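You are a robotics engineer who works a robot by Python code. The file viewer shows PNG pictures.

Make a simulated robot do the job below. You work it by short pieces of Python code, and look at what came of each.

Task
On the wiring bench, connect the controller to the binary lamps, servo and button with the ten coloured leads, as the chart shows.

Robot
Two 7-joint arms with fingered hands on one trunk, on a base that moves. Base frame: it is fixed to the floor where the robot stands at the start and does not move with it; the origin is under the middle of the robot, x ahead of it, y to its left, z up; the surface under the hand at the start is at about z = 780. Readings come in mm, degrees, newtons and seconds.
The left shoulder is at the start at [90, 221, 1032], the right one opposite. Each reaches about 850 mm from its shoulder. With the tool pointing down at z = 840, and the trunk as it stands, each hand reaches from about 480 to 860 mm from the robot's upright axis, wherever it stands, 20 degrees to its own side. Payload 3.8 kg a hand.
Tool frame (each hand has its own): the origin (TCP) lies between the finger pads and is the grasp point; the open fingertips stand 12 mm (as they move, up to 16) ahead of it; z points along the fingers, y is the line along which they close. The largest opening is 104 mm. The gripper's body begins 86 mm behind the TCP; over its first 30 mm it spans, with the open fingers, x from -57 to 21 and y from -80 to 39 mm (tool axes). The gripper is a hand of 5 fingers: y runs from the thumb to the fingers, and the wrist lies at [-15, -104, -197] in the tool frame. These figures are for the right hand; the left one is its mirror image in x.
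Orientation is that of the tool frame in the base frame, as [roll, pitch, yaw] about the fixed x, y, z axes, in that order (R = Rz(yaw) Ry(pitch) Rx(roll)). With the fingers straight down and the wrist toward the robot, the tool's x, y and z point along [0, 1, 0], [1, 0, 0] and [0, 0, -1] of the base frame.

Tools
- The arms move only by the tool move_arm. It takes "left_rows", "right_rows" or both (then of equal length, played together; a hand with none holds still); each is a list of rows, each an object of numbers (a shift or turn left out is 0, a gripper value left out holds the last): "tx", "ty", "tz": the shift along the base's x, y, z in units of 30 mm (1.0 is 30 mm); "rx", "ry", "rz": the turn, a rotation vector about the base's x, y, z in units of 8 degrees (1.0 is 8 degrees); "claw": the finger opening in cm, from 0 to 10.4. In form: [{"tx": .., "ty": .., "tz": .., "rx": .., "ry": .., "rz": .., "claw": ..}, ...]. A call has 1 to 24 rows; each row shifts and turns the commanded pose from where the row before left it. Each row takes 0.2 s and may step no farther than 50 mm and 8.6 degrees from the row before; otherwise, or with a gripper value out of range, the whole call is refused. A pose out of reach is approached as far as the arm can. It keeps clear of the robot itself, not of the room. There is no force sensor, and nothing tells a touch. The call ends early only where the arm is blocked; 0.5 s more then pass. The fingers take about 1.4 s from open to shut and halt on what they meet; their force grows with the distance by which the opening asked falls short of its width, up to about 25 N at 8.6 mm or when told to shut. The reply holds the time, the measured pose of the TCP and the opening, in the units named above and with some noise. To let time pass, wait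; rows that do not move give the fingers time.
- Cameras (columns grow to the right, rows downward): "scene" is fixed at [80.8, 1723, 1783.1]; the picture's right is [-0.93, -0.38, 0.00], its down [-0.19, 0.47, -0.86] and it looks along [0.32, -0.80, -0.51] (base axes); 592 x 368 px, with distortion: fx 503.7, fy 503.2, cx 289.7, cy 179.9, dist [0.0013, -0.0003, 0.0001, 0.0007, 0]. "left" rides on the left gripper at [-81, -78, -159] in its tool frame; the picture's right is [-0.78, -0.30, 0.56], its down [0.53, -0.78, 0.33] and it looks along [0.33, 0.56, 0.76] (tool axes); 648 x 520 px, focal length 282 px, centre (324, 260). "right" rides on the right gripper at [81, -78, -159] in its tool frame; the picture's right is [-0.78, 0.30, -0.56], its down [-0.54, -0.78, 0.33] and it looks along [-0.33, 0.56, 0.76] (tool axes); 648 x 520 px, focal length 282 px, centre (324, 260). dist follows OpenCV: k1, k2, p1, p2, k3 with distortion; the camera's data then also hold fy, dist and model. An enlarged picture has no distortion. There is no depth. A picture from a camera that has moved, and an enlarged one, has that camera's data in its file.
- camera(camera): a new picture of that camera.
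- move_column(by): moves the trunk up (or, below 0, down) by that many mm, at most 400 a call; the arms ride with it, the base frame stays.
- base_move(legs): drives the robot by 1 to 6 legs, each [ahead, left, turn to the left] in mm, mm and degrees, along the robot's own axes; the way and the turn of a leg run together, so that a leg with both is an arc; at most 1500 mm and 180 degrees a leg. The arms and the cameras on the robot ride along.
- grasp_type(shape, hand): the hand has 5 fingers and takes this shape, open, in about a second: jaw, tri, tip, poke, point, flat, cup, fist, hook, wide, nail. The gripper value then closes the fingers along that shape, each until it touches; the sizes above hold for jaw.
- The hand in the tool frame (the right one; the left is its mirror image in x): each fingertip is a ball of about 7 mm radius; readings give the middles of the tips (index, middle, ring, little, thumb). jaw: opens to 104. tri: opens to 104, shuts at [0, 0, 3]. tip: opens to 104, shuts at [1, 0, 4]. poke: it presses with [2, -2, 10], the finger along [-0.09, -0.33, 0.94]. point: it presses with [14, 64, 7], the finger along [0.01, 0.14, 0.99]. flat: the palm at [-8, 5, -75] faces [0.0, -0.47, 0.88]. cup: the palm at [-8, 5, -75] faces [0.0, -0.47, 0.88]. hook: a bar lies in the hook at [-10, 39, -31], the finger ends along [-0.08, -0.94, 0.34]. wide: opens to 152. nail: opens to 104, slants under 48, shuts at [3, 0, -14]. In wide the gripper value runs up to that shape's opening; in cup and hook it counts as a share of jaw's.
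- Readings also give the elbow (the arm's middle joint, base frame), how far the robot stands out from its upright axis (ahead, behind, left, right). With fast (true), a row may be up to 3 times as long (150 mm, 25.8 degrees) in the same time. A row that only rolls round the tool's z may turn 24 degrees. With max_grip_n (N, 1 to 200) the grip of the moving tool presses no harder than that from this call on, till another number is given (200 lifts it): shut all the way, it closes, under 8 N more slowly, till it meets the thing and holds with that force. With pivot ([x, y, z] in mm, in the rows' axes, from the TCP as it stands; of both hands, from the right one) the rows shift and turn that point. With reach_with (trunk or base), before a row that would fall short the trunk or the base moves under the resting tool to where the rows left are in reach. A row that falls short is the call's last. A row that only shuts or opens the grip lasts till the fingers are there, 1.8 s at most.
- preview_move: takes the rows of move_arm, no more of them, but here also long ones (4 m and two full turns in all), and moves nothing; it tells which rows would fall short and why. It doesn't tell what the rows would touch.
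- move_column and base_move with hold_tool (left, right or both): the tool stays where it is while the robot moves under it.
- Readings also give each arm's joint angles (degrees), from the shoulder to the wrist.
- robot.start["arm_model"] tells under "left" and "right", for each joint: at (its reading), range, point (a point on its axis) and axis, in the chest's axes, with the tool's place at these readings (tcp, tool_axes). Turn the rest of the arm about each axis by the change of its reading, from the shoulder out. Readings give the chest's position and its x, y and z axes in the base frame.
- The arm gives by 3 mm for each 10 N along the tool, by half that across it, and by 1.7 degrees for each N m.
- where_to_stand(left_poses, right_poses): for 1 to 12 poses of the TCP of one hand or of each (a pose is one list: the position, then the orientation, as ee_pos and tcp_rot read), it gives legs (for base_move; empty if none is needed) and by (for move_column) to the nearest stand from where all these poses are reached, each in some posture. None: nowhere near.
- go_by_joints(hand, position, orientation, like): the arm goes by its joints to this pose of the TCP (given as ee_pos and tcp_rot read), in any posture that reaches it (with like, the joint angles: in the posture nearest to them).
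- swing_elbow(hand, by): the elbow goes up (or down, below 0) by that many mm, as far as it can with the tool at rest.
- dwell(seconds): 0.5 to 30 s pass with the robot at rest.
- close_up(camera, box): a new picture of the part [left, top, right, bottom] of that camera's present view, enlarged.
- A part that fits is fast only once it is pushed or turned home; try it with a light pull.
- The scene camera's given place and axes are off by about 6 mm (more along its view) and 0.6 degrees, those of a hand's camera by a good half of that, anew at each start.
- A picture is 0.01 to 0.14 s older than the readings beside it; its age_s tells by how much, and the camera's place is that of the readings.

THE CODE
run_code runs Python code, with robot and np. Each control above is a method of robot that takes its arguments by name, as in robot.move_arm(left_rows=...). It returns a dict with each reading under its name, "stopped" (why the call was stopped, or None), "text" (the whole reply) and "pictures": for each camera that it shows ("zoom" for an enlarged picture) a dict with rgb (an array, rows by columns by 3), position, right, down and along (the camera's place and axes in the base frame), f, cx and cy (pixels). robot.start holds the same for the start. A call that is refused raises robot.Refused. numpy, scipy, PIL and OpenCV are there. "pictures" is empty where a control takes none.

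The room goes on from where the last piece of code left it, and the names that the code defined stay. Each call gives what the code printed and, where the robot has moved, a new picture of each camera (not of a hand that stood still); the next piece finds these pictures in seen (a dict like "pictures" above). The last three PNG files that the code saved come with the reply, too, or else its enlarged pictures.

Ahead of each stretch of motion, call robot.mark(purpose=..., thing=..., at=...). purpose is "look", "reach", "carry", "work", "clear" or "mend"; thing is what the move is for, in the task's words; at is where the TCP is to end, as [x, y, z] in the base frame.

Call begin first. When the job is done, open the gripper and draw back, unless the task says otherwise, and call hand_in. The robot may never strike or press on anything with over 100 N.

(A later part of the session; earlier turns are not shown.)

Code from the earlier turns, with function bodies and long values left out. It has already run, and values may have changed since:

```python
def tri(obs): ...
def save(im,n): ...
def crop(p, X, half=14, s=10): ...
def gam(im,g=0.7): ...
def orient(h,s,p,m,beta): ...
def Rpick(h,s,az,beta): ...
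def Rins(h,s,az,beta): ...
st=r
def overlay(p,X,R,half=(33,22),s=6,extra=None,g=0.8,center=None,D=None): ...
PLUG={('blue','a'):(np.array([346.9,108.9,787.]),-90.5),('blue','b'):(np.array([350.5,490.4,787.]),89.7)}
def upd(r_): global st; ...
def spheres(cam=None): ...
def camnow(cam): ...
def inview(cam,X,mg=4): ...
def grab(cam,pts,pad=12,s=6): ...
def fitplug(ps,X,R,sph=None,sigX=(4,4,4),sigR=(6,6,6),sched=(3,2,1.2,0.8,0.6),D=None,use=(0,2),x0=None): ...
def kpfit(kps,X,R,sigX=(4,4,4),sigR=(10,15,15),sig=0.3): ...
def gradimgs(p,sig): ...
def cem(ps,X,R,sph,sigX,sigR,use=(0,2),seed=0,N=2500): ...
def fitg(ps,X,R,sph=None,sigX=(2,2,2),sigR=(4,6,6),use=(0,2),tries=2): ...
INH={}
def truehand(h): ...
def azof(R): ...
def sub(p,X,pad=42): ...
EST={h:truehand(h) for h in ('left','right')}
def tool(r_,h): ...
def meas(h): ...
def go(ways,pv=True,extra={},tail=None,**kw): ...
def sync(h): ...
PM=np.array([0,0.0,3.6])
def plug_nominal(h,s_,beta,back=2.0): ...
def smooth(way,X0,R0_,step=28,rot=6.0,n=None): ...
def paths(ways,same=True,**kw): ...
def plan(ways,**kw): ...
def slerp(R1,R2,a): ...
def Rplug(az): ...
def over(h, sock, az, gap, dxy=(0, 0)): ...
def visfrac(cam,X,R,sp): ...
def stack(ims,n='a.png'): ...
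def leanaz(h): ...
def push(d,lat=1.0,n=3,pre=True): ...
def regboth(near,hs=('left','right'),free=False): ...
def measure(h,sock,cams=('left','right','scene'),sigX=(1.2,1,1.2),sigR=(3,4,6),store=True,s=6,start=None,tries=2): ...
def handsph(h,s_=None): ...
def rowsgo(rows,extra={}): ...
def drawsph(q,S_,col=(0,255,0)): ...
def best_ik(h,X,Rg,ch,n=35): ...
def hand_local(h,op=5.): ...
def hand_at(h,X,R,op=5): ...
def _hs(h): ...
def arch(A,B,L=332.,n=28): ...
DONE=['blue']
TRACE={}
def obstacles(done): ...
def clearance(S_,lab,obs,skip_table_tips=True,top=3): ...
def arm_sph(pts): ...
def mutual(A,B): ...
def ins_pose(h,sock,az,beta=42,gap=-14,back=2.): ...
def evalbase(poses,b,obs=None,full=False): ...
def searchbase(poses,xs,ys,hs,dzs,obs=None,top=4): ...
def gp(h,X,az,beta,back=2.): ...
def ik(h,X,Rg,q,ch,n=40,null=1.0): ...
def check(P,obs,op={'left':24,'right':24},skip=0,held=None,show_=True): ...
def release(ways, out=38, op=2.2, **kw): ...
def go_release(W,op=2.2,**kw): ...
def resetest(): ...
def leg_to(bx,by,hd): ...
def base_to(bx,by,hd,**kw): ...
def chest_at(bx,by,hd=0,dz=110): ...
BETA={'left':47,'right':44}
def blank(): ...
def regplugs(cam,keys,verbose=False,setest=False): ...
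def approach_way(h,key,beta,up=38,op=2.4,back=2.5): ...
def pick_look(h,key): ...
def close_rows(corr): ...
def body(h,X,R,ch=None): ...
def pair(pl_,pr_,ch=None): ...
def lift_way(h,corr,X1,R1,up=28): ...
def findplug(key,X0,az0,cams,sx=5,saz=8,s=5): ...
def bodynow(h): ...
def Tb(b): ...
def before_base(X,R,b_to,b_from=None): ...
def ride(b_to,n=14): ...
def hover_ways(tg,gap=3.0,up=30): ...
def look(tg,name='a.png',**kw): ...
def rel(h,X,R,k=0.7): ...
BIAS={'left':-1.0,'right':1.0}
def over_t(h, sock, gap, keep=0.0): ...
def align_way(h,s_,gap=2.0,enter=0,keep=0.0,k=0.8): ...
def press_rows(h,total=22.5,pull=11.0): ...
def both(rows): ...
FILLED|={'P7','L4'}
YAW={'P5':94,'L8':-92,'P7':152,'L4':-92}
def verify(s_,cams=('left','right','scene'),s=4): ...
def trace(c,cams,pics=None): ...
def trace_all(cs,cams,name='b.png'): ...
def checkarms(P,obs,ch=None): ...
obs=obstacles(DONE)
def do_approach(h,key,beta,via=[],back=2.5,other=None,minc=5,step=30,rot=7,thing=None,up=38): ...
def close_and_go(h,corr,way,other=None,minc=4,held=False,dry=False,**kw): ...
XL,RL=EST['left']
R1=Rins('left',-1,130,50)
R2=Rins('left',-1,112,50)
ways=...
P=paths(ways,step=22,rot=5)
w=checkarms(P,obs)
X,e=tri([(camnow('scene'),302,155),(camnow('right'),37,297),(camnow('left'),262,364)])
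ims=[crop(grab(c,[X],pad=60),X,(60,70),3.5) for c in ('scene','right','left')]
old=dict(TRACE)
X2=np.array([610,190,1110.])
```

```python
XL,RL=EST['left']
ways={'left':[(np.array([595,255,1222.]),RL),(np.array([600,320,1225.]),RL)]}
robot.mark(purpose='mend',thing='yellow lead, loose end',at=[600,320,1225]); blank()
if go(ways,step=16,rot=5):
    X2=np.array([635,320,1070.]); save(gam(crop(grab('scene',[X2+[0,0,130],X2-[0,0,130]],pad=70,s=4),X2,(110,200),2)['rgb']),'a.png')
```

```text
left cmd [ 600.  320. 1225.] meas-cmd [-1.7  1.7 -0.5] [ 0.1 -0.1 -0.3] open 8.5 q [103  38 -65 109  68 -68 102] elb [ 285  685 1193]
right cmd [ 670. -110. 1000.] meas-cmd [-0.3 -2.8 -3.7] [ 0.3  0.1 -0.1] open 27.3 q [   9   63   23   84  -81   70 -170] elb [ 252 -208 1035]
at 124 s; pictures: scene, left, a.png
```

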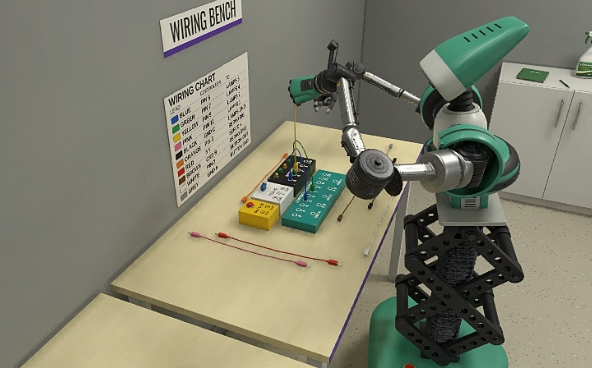

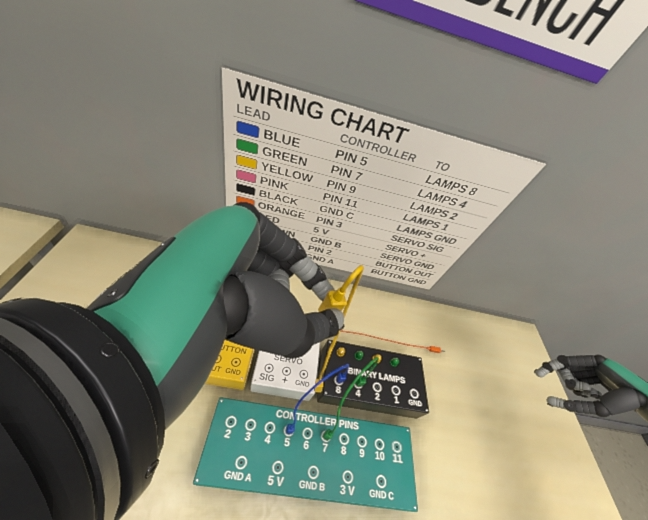

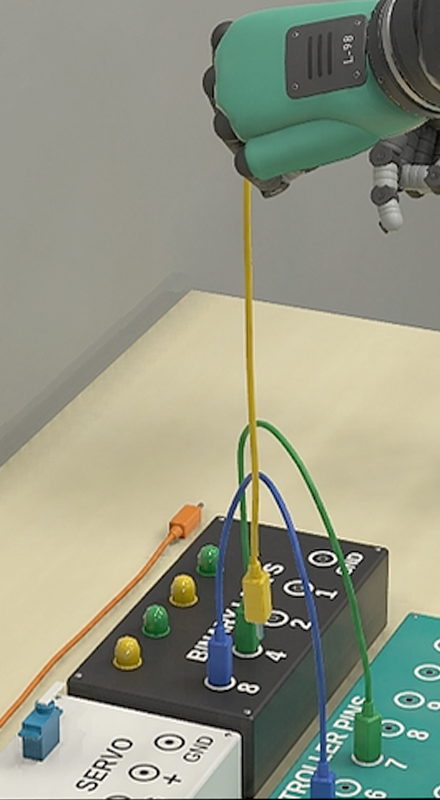

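```python
regboth([620,280,820])
X,e=tri([(camnow('scene'),296,167),(camnow('left'),319,388)]); print(X,e)
ims=[crop(grab(c,[X],pad=50),X,(45,55),3.5)['rgb'] for c in ('scene','left')]
t,R=truehand('left'); Xp=t+R@INH['left'][0]; Rp=R@INH['left'][1]
ims.append(overlay(grab('left',[Xp,Xp+[0,-20,40]],pad=45),Xp,Rp,(45,55),3.5))
save(np.hstack(ims),'a.png'); print(st['left_fingertips'][0],st['left_fingertips'][4])
trace_all(['blue','green'],['left','scene'],'b.png')
for c in ('blue','green'): print(c,'moved',np.linalg.norm(TRACE[c]-old[c],axis=1).max().round(),'dist to plug',np.linalg.norm(TRACE[c]-X-[0,0,15],axis=1).min().round())
```

```text
reg left 12 true-cmd [-1.53  1.14 -0.68] [ 0.05  0.03 -0.25]
 reg right 8 true-cmd [-0.56 -2.41 -2.98] [ 0.18  0.03 -0.14]
[634.64 262.55 927.58] [1.501225188572953, 1.5012251885728654]
[-2.0, 10.5, 4.6] [0.0, -10.9, 3.3]
blue arch offsets [ 11.  25. -43.  20.   3.   7.  -8.] top [612. 288. 997.]
green arch offsets [23. 11.  6. 16.  4. -6. -1.] top [ 647.  211. 1002.]
blue moved 26.0 dist to plug 35.0
green moved 8.0 dist to plug 44.0
at 127 s; pictures: a.png, b.png
```

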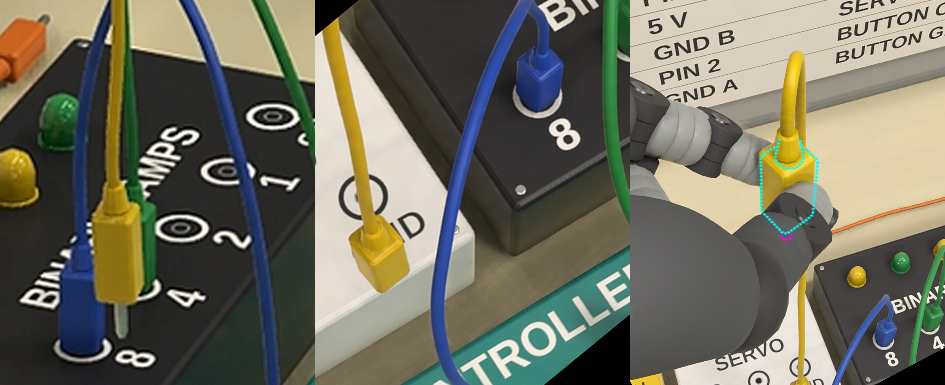

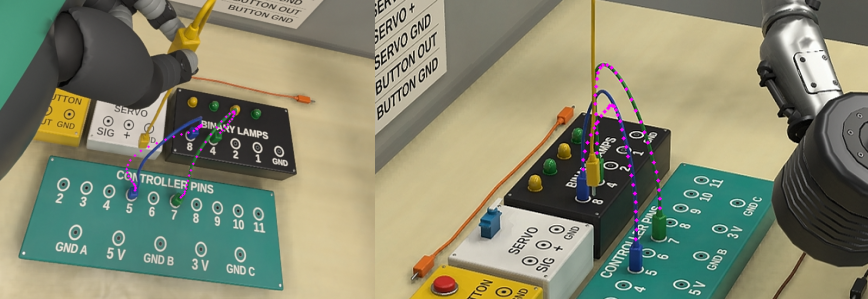

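```python
TRACE.update(old); obs=obstacles(DONE)
XL,RL=EST['left']; XR,RR_=EST['right']
ways={'left':[(np.array([605,365,1262.]),RL),(np.array([608,365,1355.]),RL),(np.array([612,285,1362.]),RL)],'right':[(np.array([660,60,1075.]),Rins('right',-1,-90,44),3.4)]}
P=paths(ways,step=14,rot=5); o=check(P,obs); w=checkarms(P,obs)
robot.mark(purpose='mend',thing='yellow lead, loose end',at=[612,285,1362]); blank()
if w['gap'][0]>25 and go(ways,step=14,rot=5):
    regboth([620,200,820]); X=EST['left'][0]+[35,-58,-297]
    ims=[crop(grab(c,[X],pad=50),X,(45,55),3.5) for c in ('scene','left','right')]
    save(np.hstack([i['rgb'] for i in ims]),'a.png')
```

```text
clear(18 rows): left/index table 99@0; right/index table 99@0; right/index cord green 143@17; right/index lmp 190@3; right/index cord blue 191@17; right/index led 209@12; left/index cord blue 227@0
arms: {'gap': (265, 17), 'obs': ((184, 'table', 'elbow'), 'right', 3), 'mg': (4, 'right', 0), 'err': (np.float64(0.0), 'right', 17)}
left cmd [ 612.  285. 1362.] meas-cmd [-1.1  0.1 -0.7] [ 0.1  0.  -0.2] open 8.5 q [118  22 -61  85  76 -77  95] elb [ 314  614 1273]
right cmd [ 660.   60. 1075.] meas-cmd [ 0.4 -2.6 -1.7] [ 0.3  0.1 -0.1] open 31.5 q [  23   71    3  108  -90   60 -136] elb [ 274 -216 1080]
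 reg left 12 true-cmd [-1.12 -0.46  0.04] [ 0.08  0.04 -0.25]
 reg right 12 true-cmd [ 0.4  -2.16 -1.4 ] [ 0.19  0.05 -0.16]
at 134 s; pictures: scene, right, left, a.png
```

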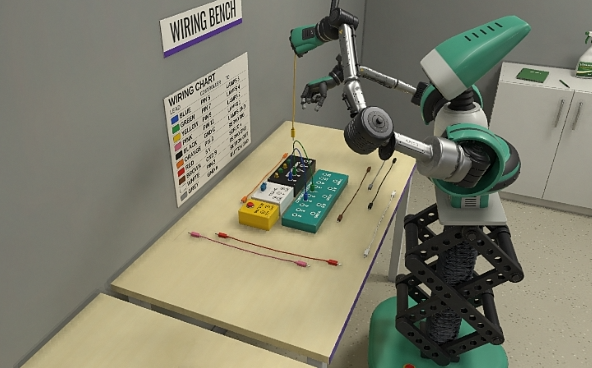

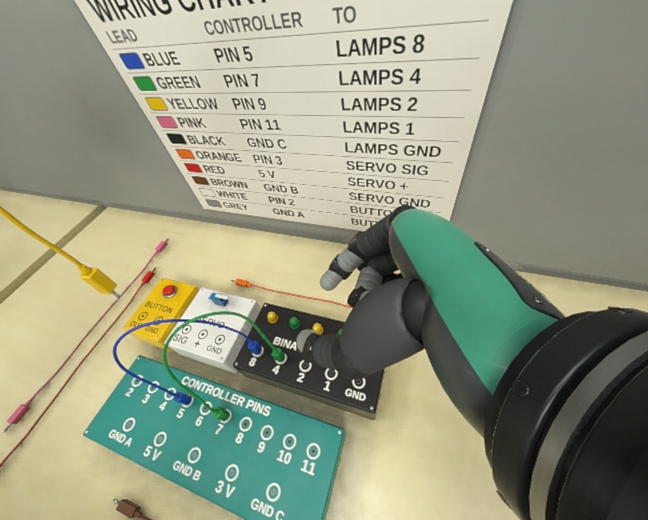

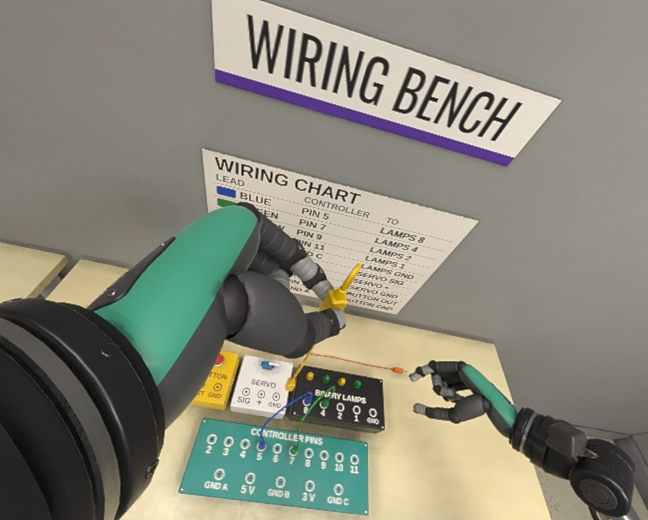

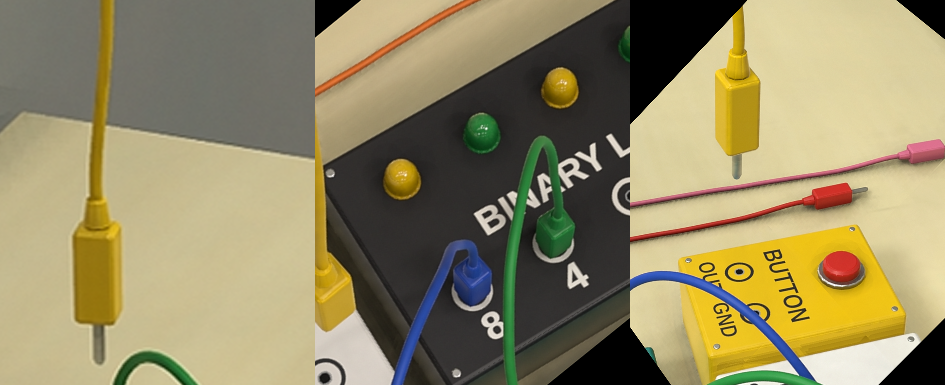

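```python
def hang(X0,az0,cams=('scene','left','right'),sx=4,saz=25):
    sp=spheres(); R0_=Rplug(az0); cs=[c for c in cams if visfrac(c,X0,R0_,sp)>0.4]
    ps_=[sub(grab(c,[X0],pad=30+2*sx),X0,40+2*sx) for c in cs]
    X,R,inf=fitg(ps_,X0,R0_,sp,sigX=(sx,sx,sx),sigR=(5,5,saz),tries=3); az=np.degrees(np.arctan2(-R[1,0],-R[0,0]))
    print('hang',cs,X,'tilt',np.degrees(R[:2,2]).round(1),'az',round(az,1),inf['score'])
    return X,R,az,np.hstack([overlay(p,X,R,(22,32),4) for p in ps_])
Xh,e=tri([(ims[0],97,277),(ims[2],737-630,113)]); print(Xh,e)
Xh,Rh,azh,im1=hang(Xh,-90)
for k in range(2):
    upd(robot.dwell(seconds=0.5 if k==0 else 0.8)); regboth([620,200,820]); Xh,Rh,azh,im2=hang(Xh,azh,sx=6,saz=10)
save(np.hstack([im1,im2]),'a.png')
```

```text
[ 645.78  277.4  1060.53] [0.034884075394479894, 0.03488407539463767]
hang ['scene', 'left', 'right'] [ 645.18  269.38 1062.6 ] tilt [-1.9  0.5] az -83.3 (239, 354)
 reg left 12 true-cmd [-2.09 -0.64  0.59] [ 0.06  0.   -0.25]
 reg right 12 true-cmd [ 0.37 -2.17 -1.52] [ 0.19  0.05 -0.14]
hang ['scene', 'left', 'right'] [ 645.08  267.89 1062.52] tilt [-1.9  0.1] az -84.6 (209, 353)
 reg left 12 true-cmd [-2.09 -0.63  0.56] [ 0.06  0.   -0.25]
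 reg right 12 true-cmd [ 0.37 -2.16 -1.52] [ 0.18  0.05 -0.14]
hang ['scene', 'left', 'right'] [ 645.06  267.86 1062.54] tilt [-2.  0.] az -84.6 (208, 353)
at 136 s; pictures: scene, a.png
```

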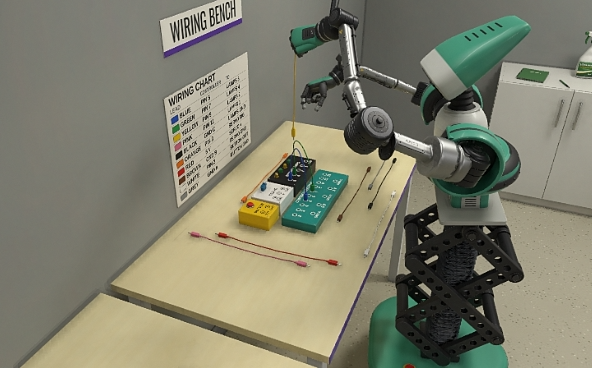

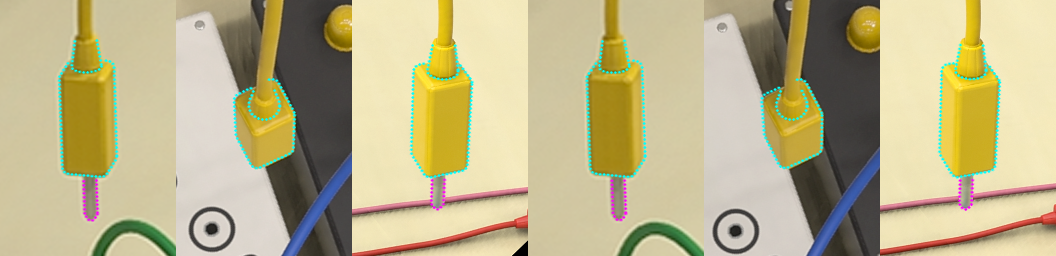

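```python
Rg=orient('right',-1,Rh[:,2],-Rh[:,0],42); Xg=Xh-Rh[:,2]*2.0-Rg@PM
Xc,Rc_=rel('right',Xg,Rg,k=0.7); m=-Rh[:,0]
ways={'right':[(Xc+m*45+[0,0,5],Rc_,2.8),(Xc+m*10,Rc_,2.8,2),(Xc,Rc_,2.8,2)]}
P=paths(ways,step=28,rot=6); o=check(P,obs); w=checkarms(P,obs)
robot.mark(purpose='mend',thing='yellow lead, loose plug',at=Xg.tolist()); blank()
if w['gap'][0]>25 and go(ways,step=28,rot=6):
    regboth([620,200,820]); Xh,Rh,azh,im=hang(Xh,azh,sx=2,saz=5); save(im,'a.png')
    t,R=truehand('right'); ft=np.array(st['right_fingertips'])[[0,4]]; print(ft); print('ball in plug frame',Rh.T@(t+R@PM-Xh))
```

```text
clear(11 rows): right/little cord green 59@8; right/thumb cord blue 60@10; right/index table 99@0; hands/  99@10
arms: {'gap': (100, 10), 'obs': ((184, 'cord green', 'j6'), 'right', 10), 'mg': (32, 'right', 4), 'err': (np.float64(0.0), 'right', 10)}
right cmd [ 645.2  267.  1068.3] meas-cmd [-0.1 -2.5 -2.5] [ 0.1 -0.2 -0.1] open 26.5 q [  57   46  -32  112 -118   71 -113] elb [ 385 -113 1040]
 reg left 12 true-cmd [-2.11 -0.54  0.52] [ 0.06  0.01 -0.25]
 reg right 12 true-cmd [-0.12 -2.22 -2.05] [ 0.11 -0.17 -0.07]
hang ['scene', 'left', 'right'] [ 645.05  267.96 1062.33] tilt [-1.8  0.3] az -82.7 (169, 321)
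[[ -0.3  20.7   3.4]
 [  0.1 -22.6   3.1]]
ball in plug frame [-0.76 -0.43 -1.22]
at 138 s; pictures: scene, right, a.png
```

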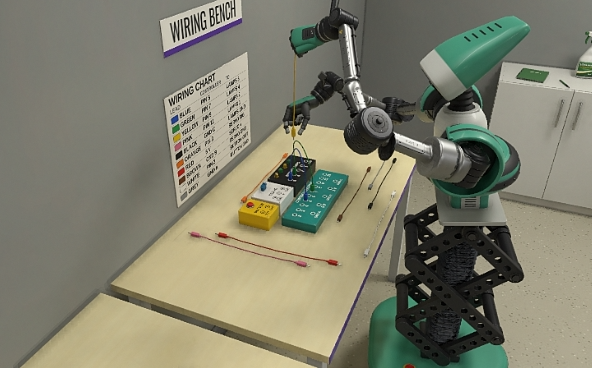

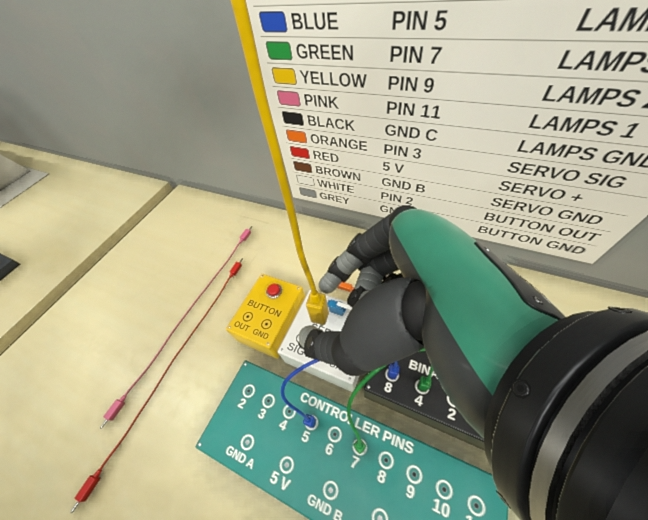

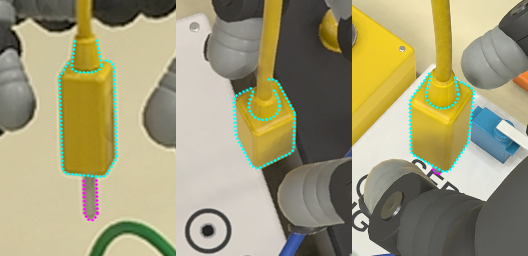

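```python
d=Rh@np.array([0.6,0.3,-1.0])
robot.mark(purpose='mend',thing='yellow lead, loose plug',at=(EST['right'][0]+d).tolist())
rowsgo({'right_rows':close_rows(d)},extra={'max_grip_n':12})
print(st['right_fingertips'][0],st['right_fingertips'][4])
regboth([620,200,820]); t,R=truehand('right'); INH['right']=(R.T@(Xh-t),R.T@Rh); BETA['right']=42
save(measure('right','L2',sigR=(4,4,8)),'a.png'); print(INH['right'])
```

```text
right cmd [ 645.4  267.6 1069.3] meas-cmd [ 0.6 -3.3 -2.5] [ 0.2 -0.1 -0.1] open 8.3 q [  57   45  -32  112 -118   71 -114] elb [ 387 -108 1036]
[1.5, 10.6, 4.4] [0.7, -11.9, 3.4]
 reg left 12 true-cmd [-2.08 -0.58  0.54] [ 0.05  0.   -0.25]
 reg right 12 true-cmd [ 0.24 -2.93 -1.67] [ 0.18 -0.16 -0.08]
right L2 ['left', 'right', 'scene'] TIP [-35.   142.36 198.99] tilt [-1.33  0.51] | sc (152, 251) [44, 65, 59] sd [0.14 0.14] dx [-0.4 -0.3 -0.6 -0.5  0.2 -2.8]
(array([-0.97, -0.42,  5.42]), array([[ 0.75,  0.07, -0.66],
       [-0.08,  1.  ,  0.01],
       [ 0.66,  0.05,  0.75]]))
at 140 s; pictures: scene, right, a.png
```

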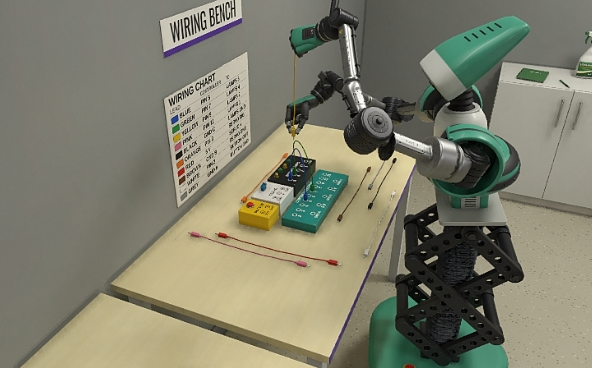

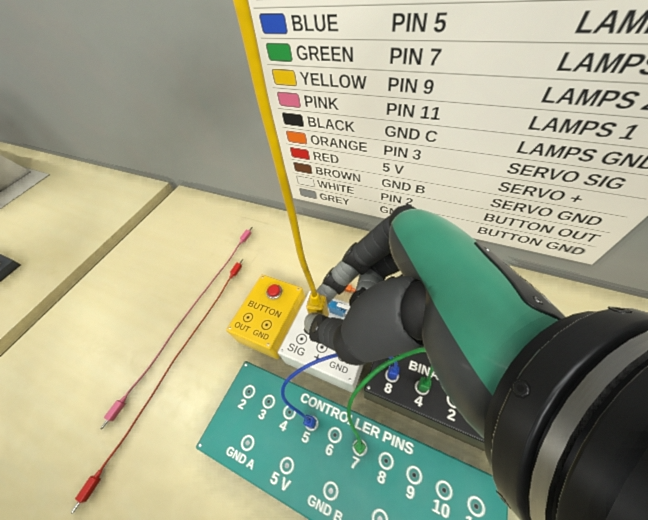

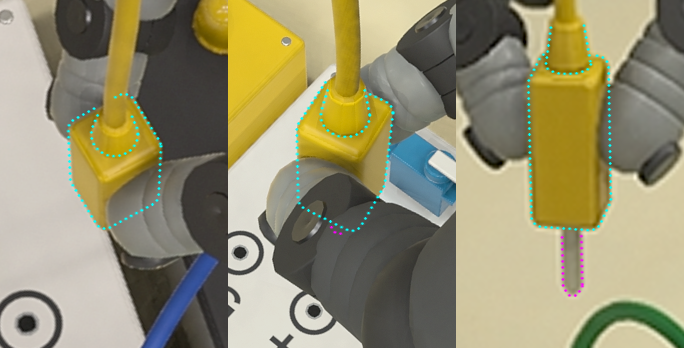

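```python
def hover_ways(tg,gap=4.0,up=35,via={},bias={}):
    W={}
    for h,(s_,az) in tg.items():
        X,R=over(h,s_,az,gap); X=X-np.array(bias.get(h,[0,0,0])); W[h]=list(via.get(h,[]))+[(X+[0,0,up],R),(X+[0,0,8],R,None,2),(X,R,None,2)]
    return W
TG={'right':('L2',-90),'left':('P9',150)}
Xl,Rl=over('left','P9',150,0); Xr,Rr=over('right','L2',-90,0); XL,RL=EST['left']
via={'left':[(np.array([575,290,1230.]),slerp(RL,Rl,0.3),None,4),(np.array([570,205,1090.]),slerp(RL,Rl,0.8),None,4),(np.r_[Xl[0]-5,Xl[1]-8,1010],Rl,None,3),(Xl+[0,0,40],Rl,None,4)],
     'right':[(np.array([670,180,1085.]),Rr,None,4),(np.array([680,120,1050.]),Rr,None,4),(np.r_[Xr[0],Xr[1]-8,1000],Rr,None,3),(Xr+[0,0,40],Rr,None,4)]}
W=hover_ways(TG,via=via,bias={'left':[-1.5,0,0],'right':[0,-2,-1]}); P=paths(W,step=38,rot=7); o=check(P,obs,op={'left':5,'right':5},held=True); w=checkarms(P,obs)
robot.mark(purpose='carry',thing='yellow lead to LAMPS 2 and PIN 9',at=Xr.tolist()); blank()
if w['gap'][0]>25 and go(W,step=38,rot=7): look(TG,sigR=(4,4,8))
```

```text
clear(21 rows): left plug/plug ctl 3@20; right plug/plug lmp 4@20; left/little ctl 20@20; span/  22@0; right plug/plug plug L4 24@18; left/index cord green 25@18; right/thumb plug L4 27@20
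arms: {'gap': (66, 13), 'obs': ((126, 'table', 'j6'), 'left', 20), 'mg': (8, 'left', 11), 'err': (np.float64(0.0), 'right', 20)}
left cmd [581.1 154.4 852.1] meas-cmd [-1.8 -0.4  0.7] [-0.   0.2 -0.3] open 6.2 q [ 57  -6 -90  86 -10 -95 156] elb [307 461 974]
right cmd [679.4 124.5 873.7] meas-cmd [ 0.8 -2.5 -2. ] [ 0.2  0.  -0.1] open 7.5 q [  21   59  -22  105 -119   39 -126] elb [ 282 -180 1011]
 reg left 12 true-cmd [-1.24 -0.01  0.94] [-0.12  0.12 -0.25]
 reg right 10 true-cmd [ 0.02 -2.13 -1.65] [ 0.12 -0.03 -0.1 ]
right L2 ['left', 'right', 'scene'] TIP [-1.74  1.59  4.24] tilt [-4.21  0.95] | sc (137, 250) [51, 56, 45] sd [0.17 0.23] dx [ 1.2  0.3 -0.8  4.3  0.7  4. ]
left P9 ['left', 'right', 'scene'] TIP [-0.43 -0.4   5.44] tilt [-1.25 -0.8 ] | sc (122, 193) [52, 76, 5] sd [0.14 0.28] dx [-0.1  0.  -0.5 -1.2 -0.6  0.4]
at 144 s; pictures: scene, right, left, a.png
```

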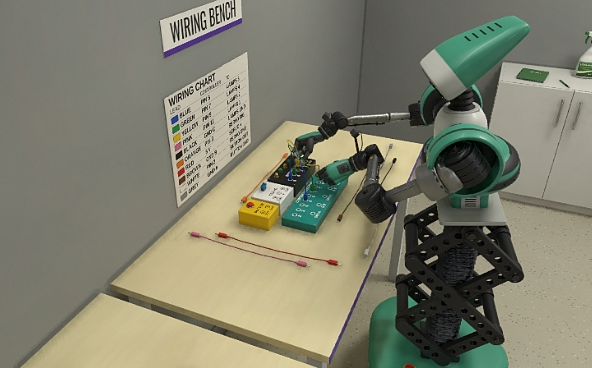

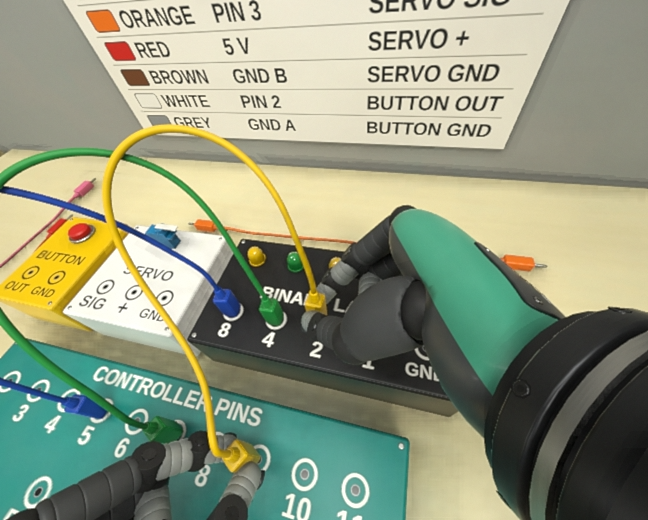

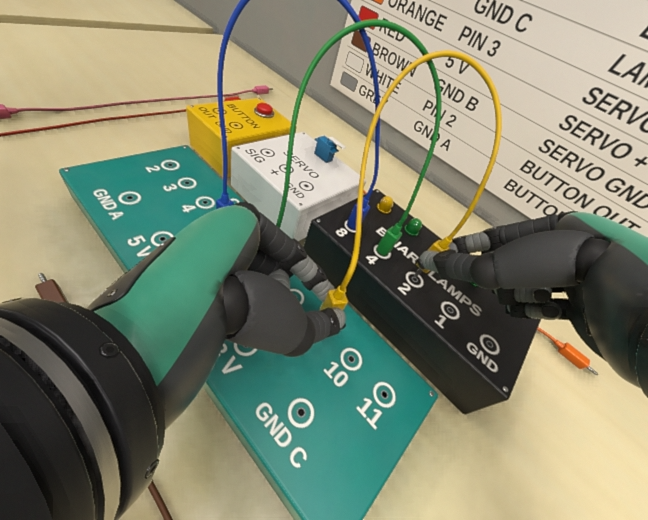

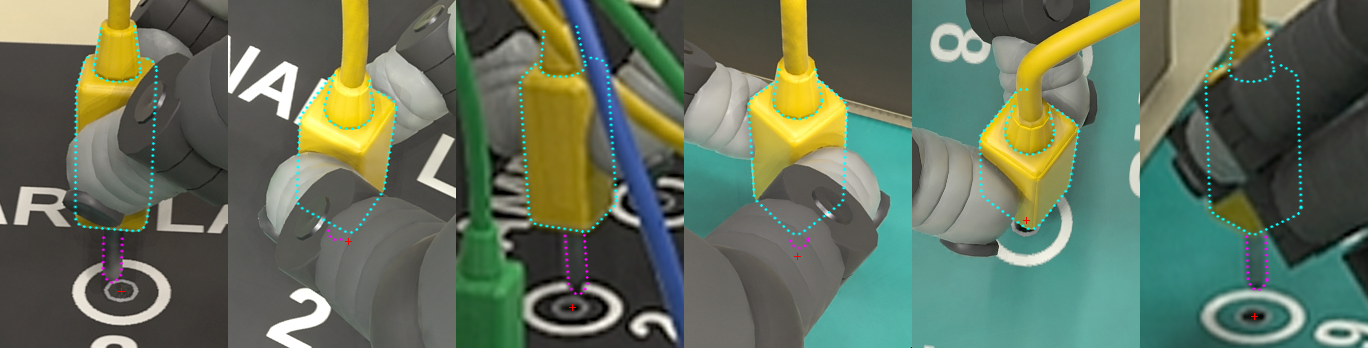

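```python
def enter(tg,keep=0.6,depth=4.0,gap=2.0):
    W={h:align_way(h,v[0],gap,depth,keep=keep,k=0.9) for h,v in tg.items()}
    for h in tg: BIAS[h]=float((truehand(h)[0]-EST[h][0])[2])
    h=list(tg)[0]; robot.mark(purpose='work',thing='plugs into '+' and '.join(v[0] for v in tg.values()),at=W[h][-1][0].tolist())
    if go(W,step=2.2,rot=1.8): look(tg,sigR=(4,4,8))
enter(TG)
```

```text
left cmd [581.2 154.6 842.7] meas-cmd [-1.6  0.   1.9] [-0.1  0.  -0.3] open 6.3 q [ 54  -7 -88  85 -14 -94 154] elb [298 457 964]
right cmd [680.2 122.9 865.3] meas-cmd [-0.1 -2.8 -0.5] [ 0.  -0.2 -0.1] open 7.0 q [  20   59  -22  104 -120   37 -126] elb [ 280 -181 1010]
 reg left 12 true-cmd [-1.47  0.02  1.48] [-0.24  0.11 -0.24]
 reg right 10 true-cmd [-0.06 -2.75 -0.66] [-0.02 -0.05 -0.08]
right L2 ['left', 'right', 'scene'] TIP [-0.04  0.07 -3.21] tilt [-2.58  2.54] | sc (164, 253) [61, 60, 59] sd [0.17 0.19] dx [-0.   0.1  0.   0.2  2.1 -0.8]
left P9 ['left', 'right', 'scene'] TIP [-0.09 -0.05 -3.05] tilt [-0.25 -0.58] | sc (124, 191) [46, 73, 10] sd [0.14 0.24] dx [ 0.   0.  -0.3  0.3  0.4 -0.3]
at 146 s; pictures: scene, right, left, a.png
```

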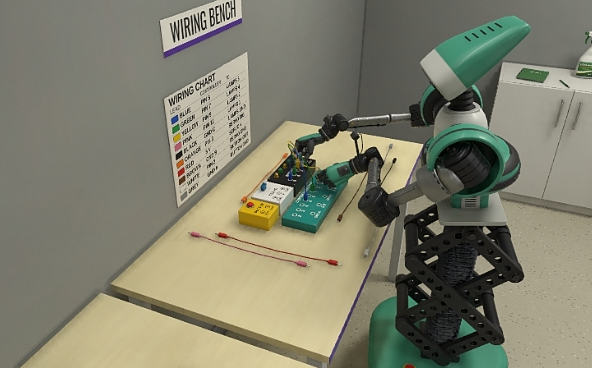

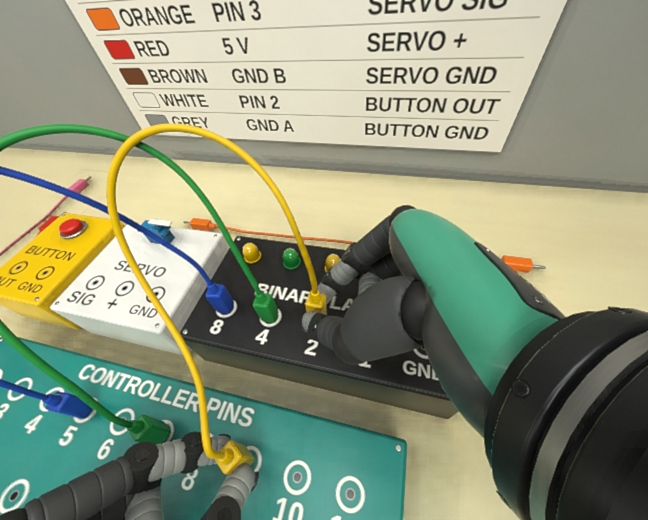

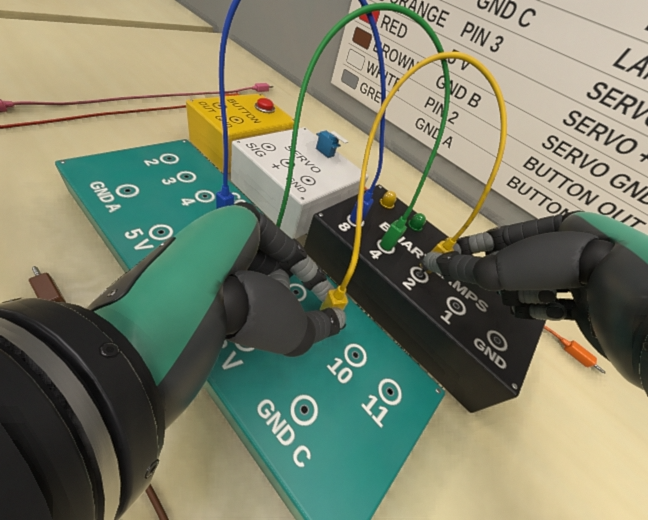

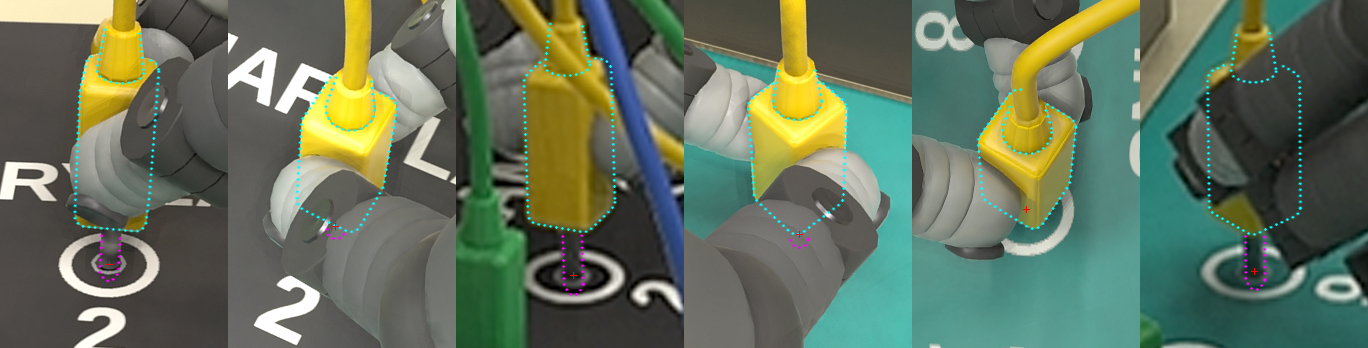

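```python
def press(tg,total=22.5,grip=200):
    h=list(tg)[0]; robot.mark(purpose='work',thing='plugs pressed home in '+' and '.join(v[0] for v in tg.values())+', light pull',at=(EST[h][0]-[0,0,11]).tolist())
    rowsgo(both({h:press_rows(h,total) for h in tg}),extra={'max_grip_n':grip}); look(tg,sigX=(1.2,1,2),sigR=(4,4,8))
press(TG)
```

```text
left cmd [581.1 154.5 831.3] meas-cmd [-1.   0.3  1.8] [-0.1 -0.3 -0.2] open 6.7 q [ 53  -7 -89  83 -15 -93 155] elb [291 459 959]
right cmd [679.5 123.6 854.5] meas-cmd [-0.1 -3.6 -1. ] [-0.  -0.1 -0.1] open 6.1 q [  20   58  -23  104 -121   36 -127] elb [ 278 -179 1007]
 reg left 12 true-cmd [-1.47  0.12  1.96] [-0.07 -0.28 -0.26]
 reg right 7 true-cmd [ 0.26 -2.33 -0.79] [ 0.02 -0.16 -0.07]
right L2 ['left', 'right', 'scene'] TIP [ -0.11   0.28 -14.09] tilt [-1.62  1.25] | sc (138, 251) [53, 62, 50] sd [0.2  0.26] dx [-0.3 -0.2 -0.1 -0.9 -1.3  1.2]
left P9 ['left', 'right', 'scene'] TIP [  0.13  -0.12 -13.91] tilt [ 1.54 -0.9 ] | sc (120, 194) [50, 80, 7] sd [0.14 0.24] dx [-0.6  0.2 -0.   0.3  1.5  0.5]
at 149 s; pictures: scene, right, left, a.png
```

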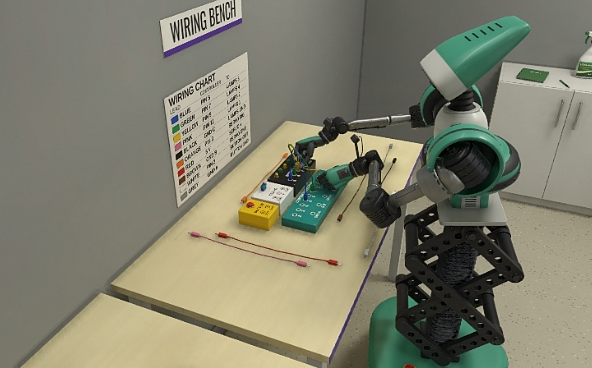

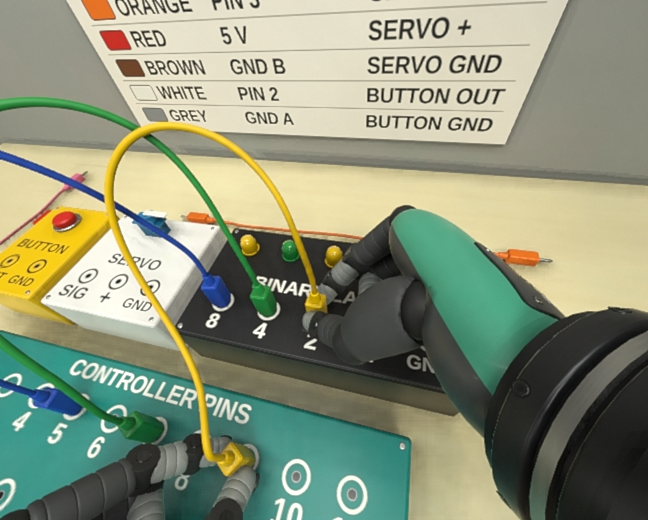

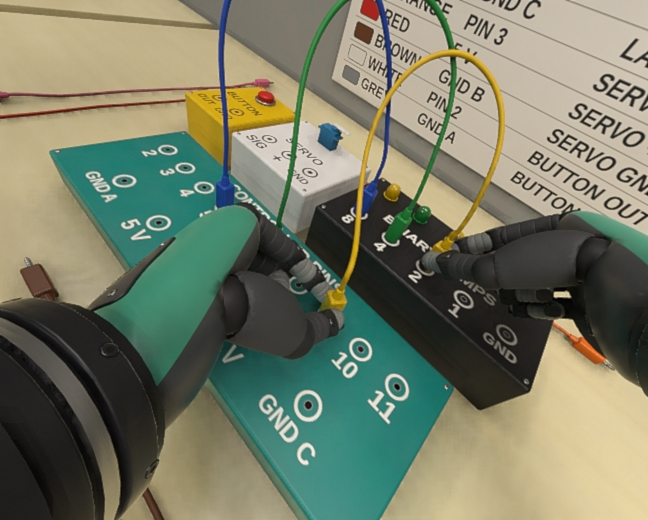

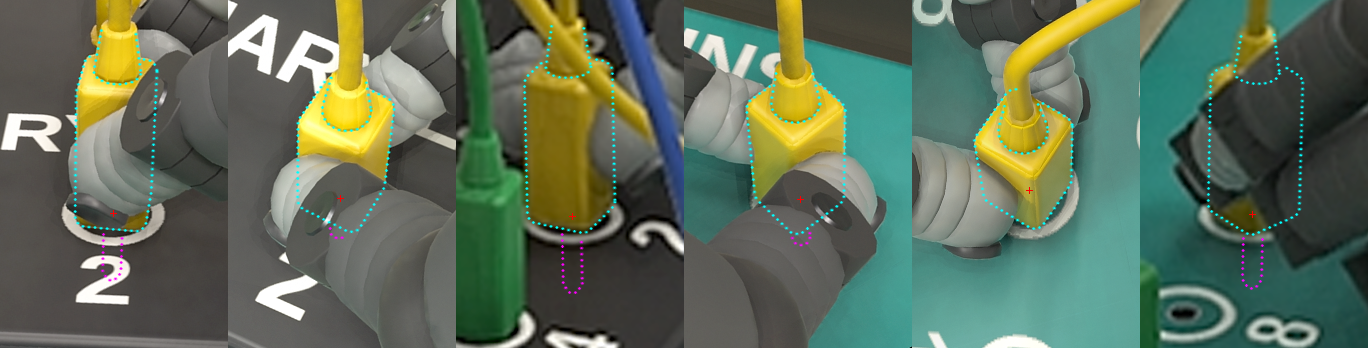

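```python
DONE.append('yellow'); FILLED|={'P9','L2'}; YAW.update(P9=150,L2=-90); obs=obstacles(DONE)
ims=[findplug(k,PLUG[k][0],PLUG[k][1],['scene'],sx=4,saz=4,s=3) for k in [('pink','n'),('pink','f'),('red','n'),('red','f')]]; save(np.hstack(ims),'a.png')
Pk=[gp('left',*PLUG['pink','n'],47),('left',np.array([355,650,880.]),Rpick('left',-1,168,76)),gp('right',[700,590,787],-9,44)]
res=searchbase(Pk,[40,60,80],[250,300,350,400,450],[0,10,20],[110],obs,5)
PI=[('left',*ins_pose('left','P11',150,47)),('right',*ins_pose('right','L1',-90,44))]
res=searchbase(PI,[0,40,80],[0,50,100,150,200],[0,10],[110],obs,8)
```

```text
('pink', 'n') ['scene'] [487.67 592.21 786.98] 179.1 sc (76, 113) [81] dx [-0.1 -0.5  0.1 -0.   0.4  0.7]
('pink', 'f') ['scene'] [869.46 584.54 786.89] 0.6 sc (85, 119) [90] dx [ 0.   0.  -0.4 -1.8 -1.5 -1. ]
('red', 'n') ['scene'] [401.28 549.73 786.9 ] -179.3 sc (95, 115) [103] dx [ 0.  -0.4  0.   0.3  0.1  1.9]
('red', 'f') ['scene'] [783.37 554.29 786.87] 0.8 sc (94, 120) [102] dx [ 0.   0.3 -0.2 -0.   0.2  1.4]
   (8, (80, 350, 10, 110), [(8, 59), (8, 236), (11, 92)])
   (6, (60, 350, 10, 110), [(6, 59), (12, 236), (15, 92)])
   (6, (60, 400, 0, 110), [(8, 59), (6, 236), (10, 92)])
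   (6, (60, 450, 0, 110), [(6, 59), (8, 236), (8, 92)])
   (6, (80, 300, 20, 110), [(6, 59), (16, 236), (12, 92)])
   (32, (0, 0, 10, 110), [(32, 117), (42, 127)])
   (29, (0, 0, 0, 110), [(29, 117), (38, 127)])
   (29, (0, 50, 10, 110), [(29, 117), (49, 127)])
   (29, (40, 0, 10, 110), [(29, 117), (29, 127)])
   (27, (0, 50, 0, 110), [(27, 117), (46, 127)])
   (27, (0, 100, 10, 110), [(27, 117), (52, 127)])
   (26, (40, 50, 10, 110), [(26, 117), (35, 127)])
   (25, (0, 100, 0, 110), [(25, 117), (37, 127)])
at 149 s; pictures: a.png
```

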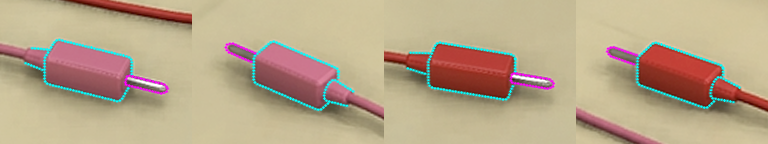

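```python
def do_release(Wvia,thing,base=None,next_thing=None,next_at=None,step=32,rot=7,minc=2,out=38):
    obs=obstacles(DONE); W=release(Wvia,out=out); P=paths(W,step=step,rot=rot)
    o=check(P,obs,op={'left':22,'right':22},skip=1); w=checkarms(P,obs); h=list(W)[0]
    robot.mark(purpose='clear',thing=thing,at=np.array(W[h][-1][0],float).tolist()); blank()
    if o[0][1][0]>=minc and w['gap'][0]>25 and go_release(W,step=step,rot=rot):
        if base is not None:
            o=check(ride(base),obs); robot.mark(purpose='reach',thing=next_thing,at=[float(v) for v in next_at])
            if o[0][1][0]>15: base_to(*base)
            else: print('BASE NOT MOVED')
        return True
    print('NOT DONE')
BP=[72,350,10]
Rg=Rpick('left',-1,179,47)
Xl,Rl=before_base([480,600,905],slerp(EST['left'][1],Rg,0.62),BP); Xr,Rr=before_base([640,210,1075],slerp(EST['right'][1],Rpick('right',-1,-9,44),0.35),BP)
do_release({'left':[([465,240,915],slerp(EST['left'][1],Rl,0.2)),([440,380,925],slerp(EST['left'][1],Rl,0.6)),(Xl,Rl)],'right':[([660,50,950],EST['right'][1]),([655,60,1040],slerp(EST['right'][1],Rr,0.5)),(Xr,Rr)]},'yellow lead',BP,'pink lead, near plug',[492,592,830])
```

```text
clear(17 rows): right/thumb plug L2 7@1; right/thumb cord yellow 12@1; left/index plug P9 13@1; left/little ctl 14@1; left/index cord yellow 19@1; right/thumb lmp 22@1; left/index cord green 24@2
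arms: {'gap': (75, 0), 'obs': ((105, 'cord yellow', 'j6'), 'right', 0), 'mg': (0, 'left', 5), 'err': (np.float64(55.4), 'left', 7)}
NOT MOVED: ["left hand would fall short: row 12, 13, 14, 15, 16, 17, 18 (row 12: the arm would meet the robot's body; short by 30.0 mm and 5.0 degrees; another posture of the arm reaches the last pose; with reach_with the robot looks for a place from which the rows are in reach)"]
NOT DONE
at 149 s; pictures: scene, a.png
```

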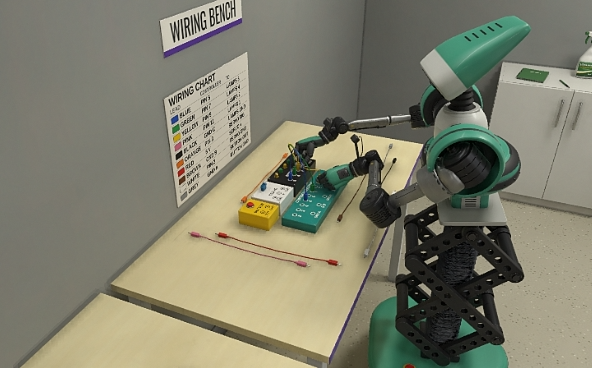

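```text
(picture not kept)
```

```python
RL=EST['left'][1]
for v1,v2,a1,a2 in [([510,200,940],[500,360,945],0.35,0.8),([520,190,975],[515,350,975],0.4,0.85),([530,180,1040],[540,350,1040],0.4,0.85)]:
    Wv={'left':[(v1,slerp(RL,Rl,a1)),(v2,slerp(RL,Rl,a2)),(Xl,Rl)],'right':[([660,50,950],EST['right'][1]),([655,60,1040],slerp(EST['right'][1],Rr,0.5)),(Xr,Rr)]}
    W=release(Wv); P=paths(W,step=32,rot=7); check(P,obs,skip=2); checkarms(P,obs)
    t_=robot.preview_move(**plan(W,step=32,rot=7))['text']; print([l for l in t_.split('\n') if 'short' in l])
    if 'short' not in t_: break
if 'short' not in t_: do_release(Wv,'yellow lead',BP,'pink lead, near plug',[492,592,830])
```

```text
clear(17 rows): right/thumb plug L2 15@2; right/thumb cord yellow 16@2; left/index cord green 23@2; left/index plug P7 24@2; left/little ctl 25@2; right/thumb lmp 30@2; left/thumb cord yellow 38@3
arms: {'gap': (75, 0), 'obs': ((105, 'cord yellow', 'j6'), 'right', 0), 'mg': (0, 'left', 5), 'err': (np.float64(43.0), 'left', 5)}
[]
clear(17 rows): right/thumb plug L2 7@1; right/thumb cord yellow 12@1; left/index plug P9 13@1; left/little ctl 14@1; left/index cord yellow 19@1; right/thumb lmp 22@1; left/index cord green 24@2
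arms: {'gap': (75, 0), 'obs': ((105, 'cord yellow', 'j6'), 'right', 0), 'mg': (0, 'left', 5), 'err': (np.float64(43.0), 'left', 5)}
left cmd [481.8 512.4 905. ] meas-cmd [-1.9  0.7 -0.5] [-0.3  0.3 -0.4] open 23.0 q [ 110   38 -112  110   79 -102  136] elb [ 283  681 1201]
right cmd [ 652.   126.7 1075. ] meas-cmd [ 1.6 -1.8 -1.9] [-0.2  0.1  0.1] open 21.9 q [ -12  113   21  117  -84   27 -149] elb [ 285 -203 1268]
clear(14 rows): right/thumb cord yellow 58@3; right/thumb cord green 60@13; right/thumb cord blue 84@13; left/index table 99@0; right/index table 99@0; left/thumb ctl 108@0; left/camera cord blue 138@0
base [66.7, 352.5, 10.1] L [479. 603. 906.] R [ 640.  210. 1073.] t 156.2
at 156 s; pictures: scene, right, left, a.png
```

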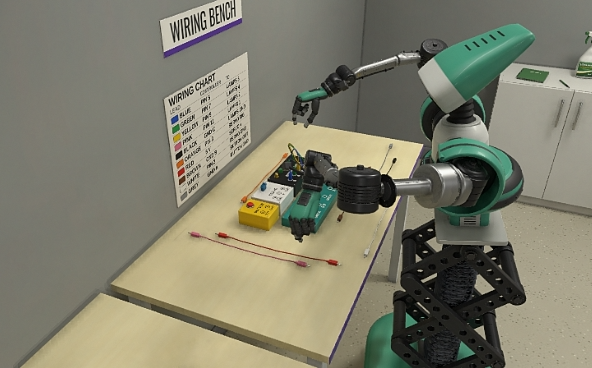

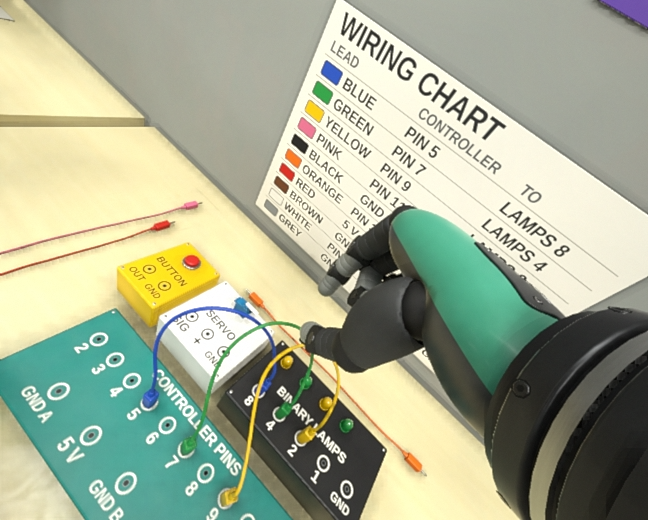

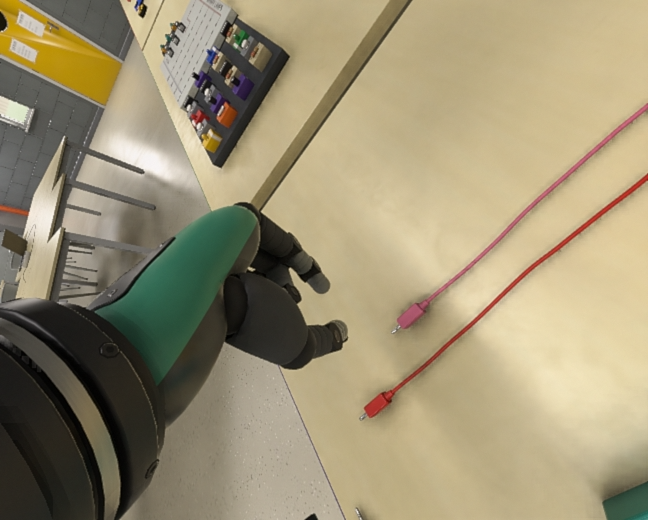

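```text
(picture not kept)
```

```python
regboth([620,300,816],hs=('right',))
regplugs('left',[('pink','n'),('red','n'),('white','b')],False,True); EST['right']=truehand('right')
im=np.hstack([verify(s_,('right',)) for s_ in ('P5','L8','P7','L4','P9','L2')])
trace_all(['blue','green','yellow'],['right','scene'])
corr=do_approach('left',('pink','n'),47,step=25,rot=6)
```

```text
reg right 12 true-cmd [ 0.3  -0.27  0.66] [-0.07 -0.07 -0.02]
 regp left 2 res 0.08 true-cmd [ 0.4  -0.04  0.82] [ 0.05 -0.    0.05]
P5 ['right'] tip [  0.1   0.1 -14.7] tilt [-0.3  0.2] yaw 95 (74, 112)
L8 ['right'] tip [ -0.2   0.  -13.5] tilt [-0.5  0.7] yaw -84 (57, 107)
P7 ['right'] tip [  0.    0.  -14.4] tilt [-0.1  0.2] yaw 154 (66, 111)
L4 ['right'] tip [ -0.1   0.1 -13.8] tilt [-0.1  0.3] yaw -89 (71, 107)
P9 ['right'] tip [  0.   -0.1 -13.7] tilt [ 1.3 -0.6] yaw 149 (75, 109)
L2 ['right'] tip [ -0.7   0.4 -12.7] tilt [-1.2  1.1] yaw -95 (75, 109)
blue arch offsets [ 29.   8. -22.  22.  -1. -18.   9.] top [636. 270. 996.]
green arch offsets [46.  6. 15.  9. -4. 11. -6.] top [661. 237. 993.]
yellow arch offsets [ 14. -10. -13.  -6. -15.   5.  10.] top [619. 149. 984.]
clear(11 rows): left/camera btn 22@10; left/middle table 29@10; left/camera BUTTON 73@9; left/thumb ctl 150@3; left/camera cord blue 209@0; hands/  229@5
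arms: {'gap': (221, 5), 'obs': ((60, 'btn', 'j6'), 'left', 10), 'mg': (6, 'left', 6), 'err': (np.float64(0.0), 'left', 10)}
left cmd [492.6 592.1 791.9] meas-cmd [ 0.4  0.  -0.1] [-0.   0.1 -0. ] open 23.6 q [  89    4 -122   50   92 -113  109] elb [ 363  624 1106]
left ('pink', 'n') ball-plug: up 1.9 side -1.9 back -0.0 sc (69, 83) dx [ 0.3  2.9 -2.6  0.4  0.4 -0. ]
corr [ 1.23 -1.97 -0.55]
at 159 s; pictures: scene, left, b.png, a.png
```

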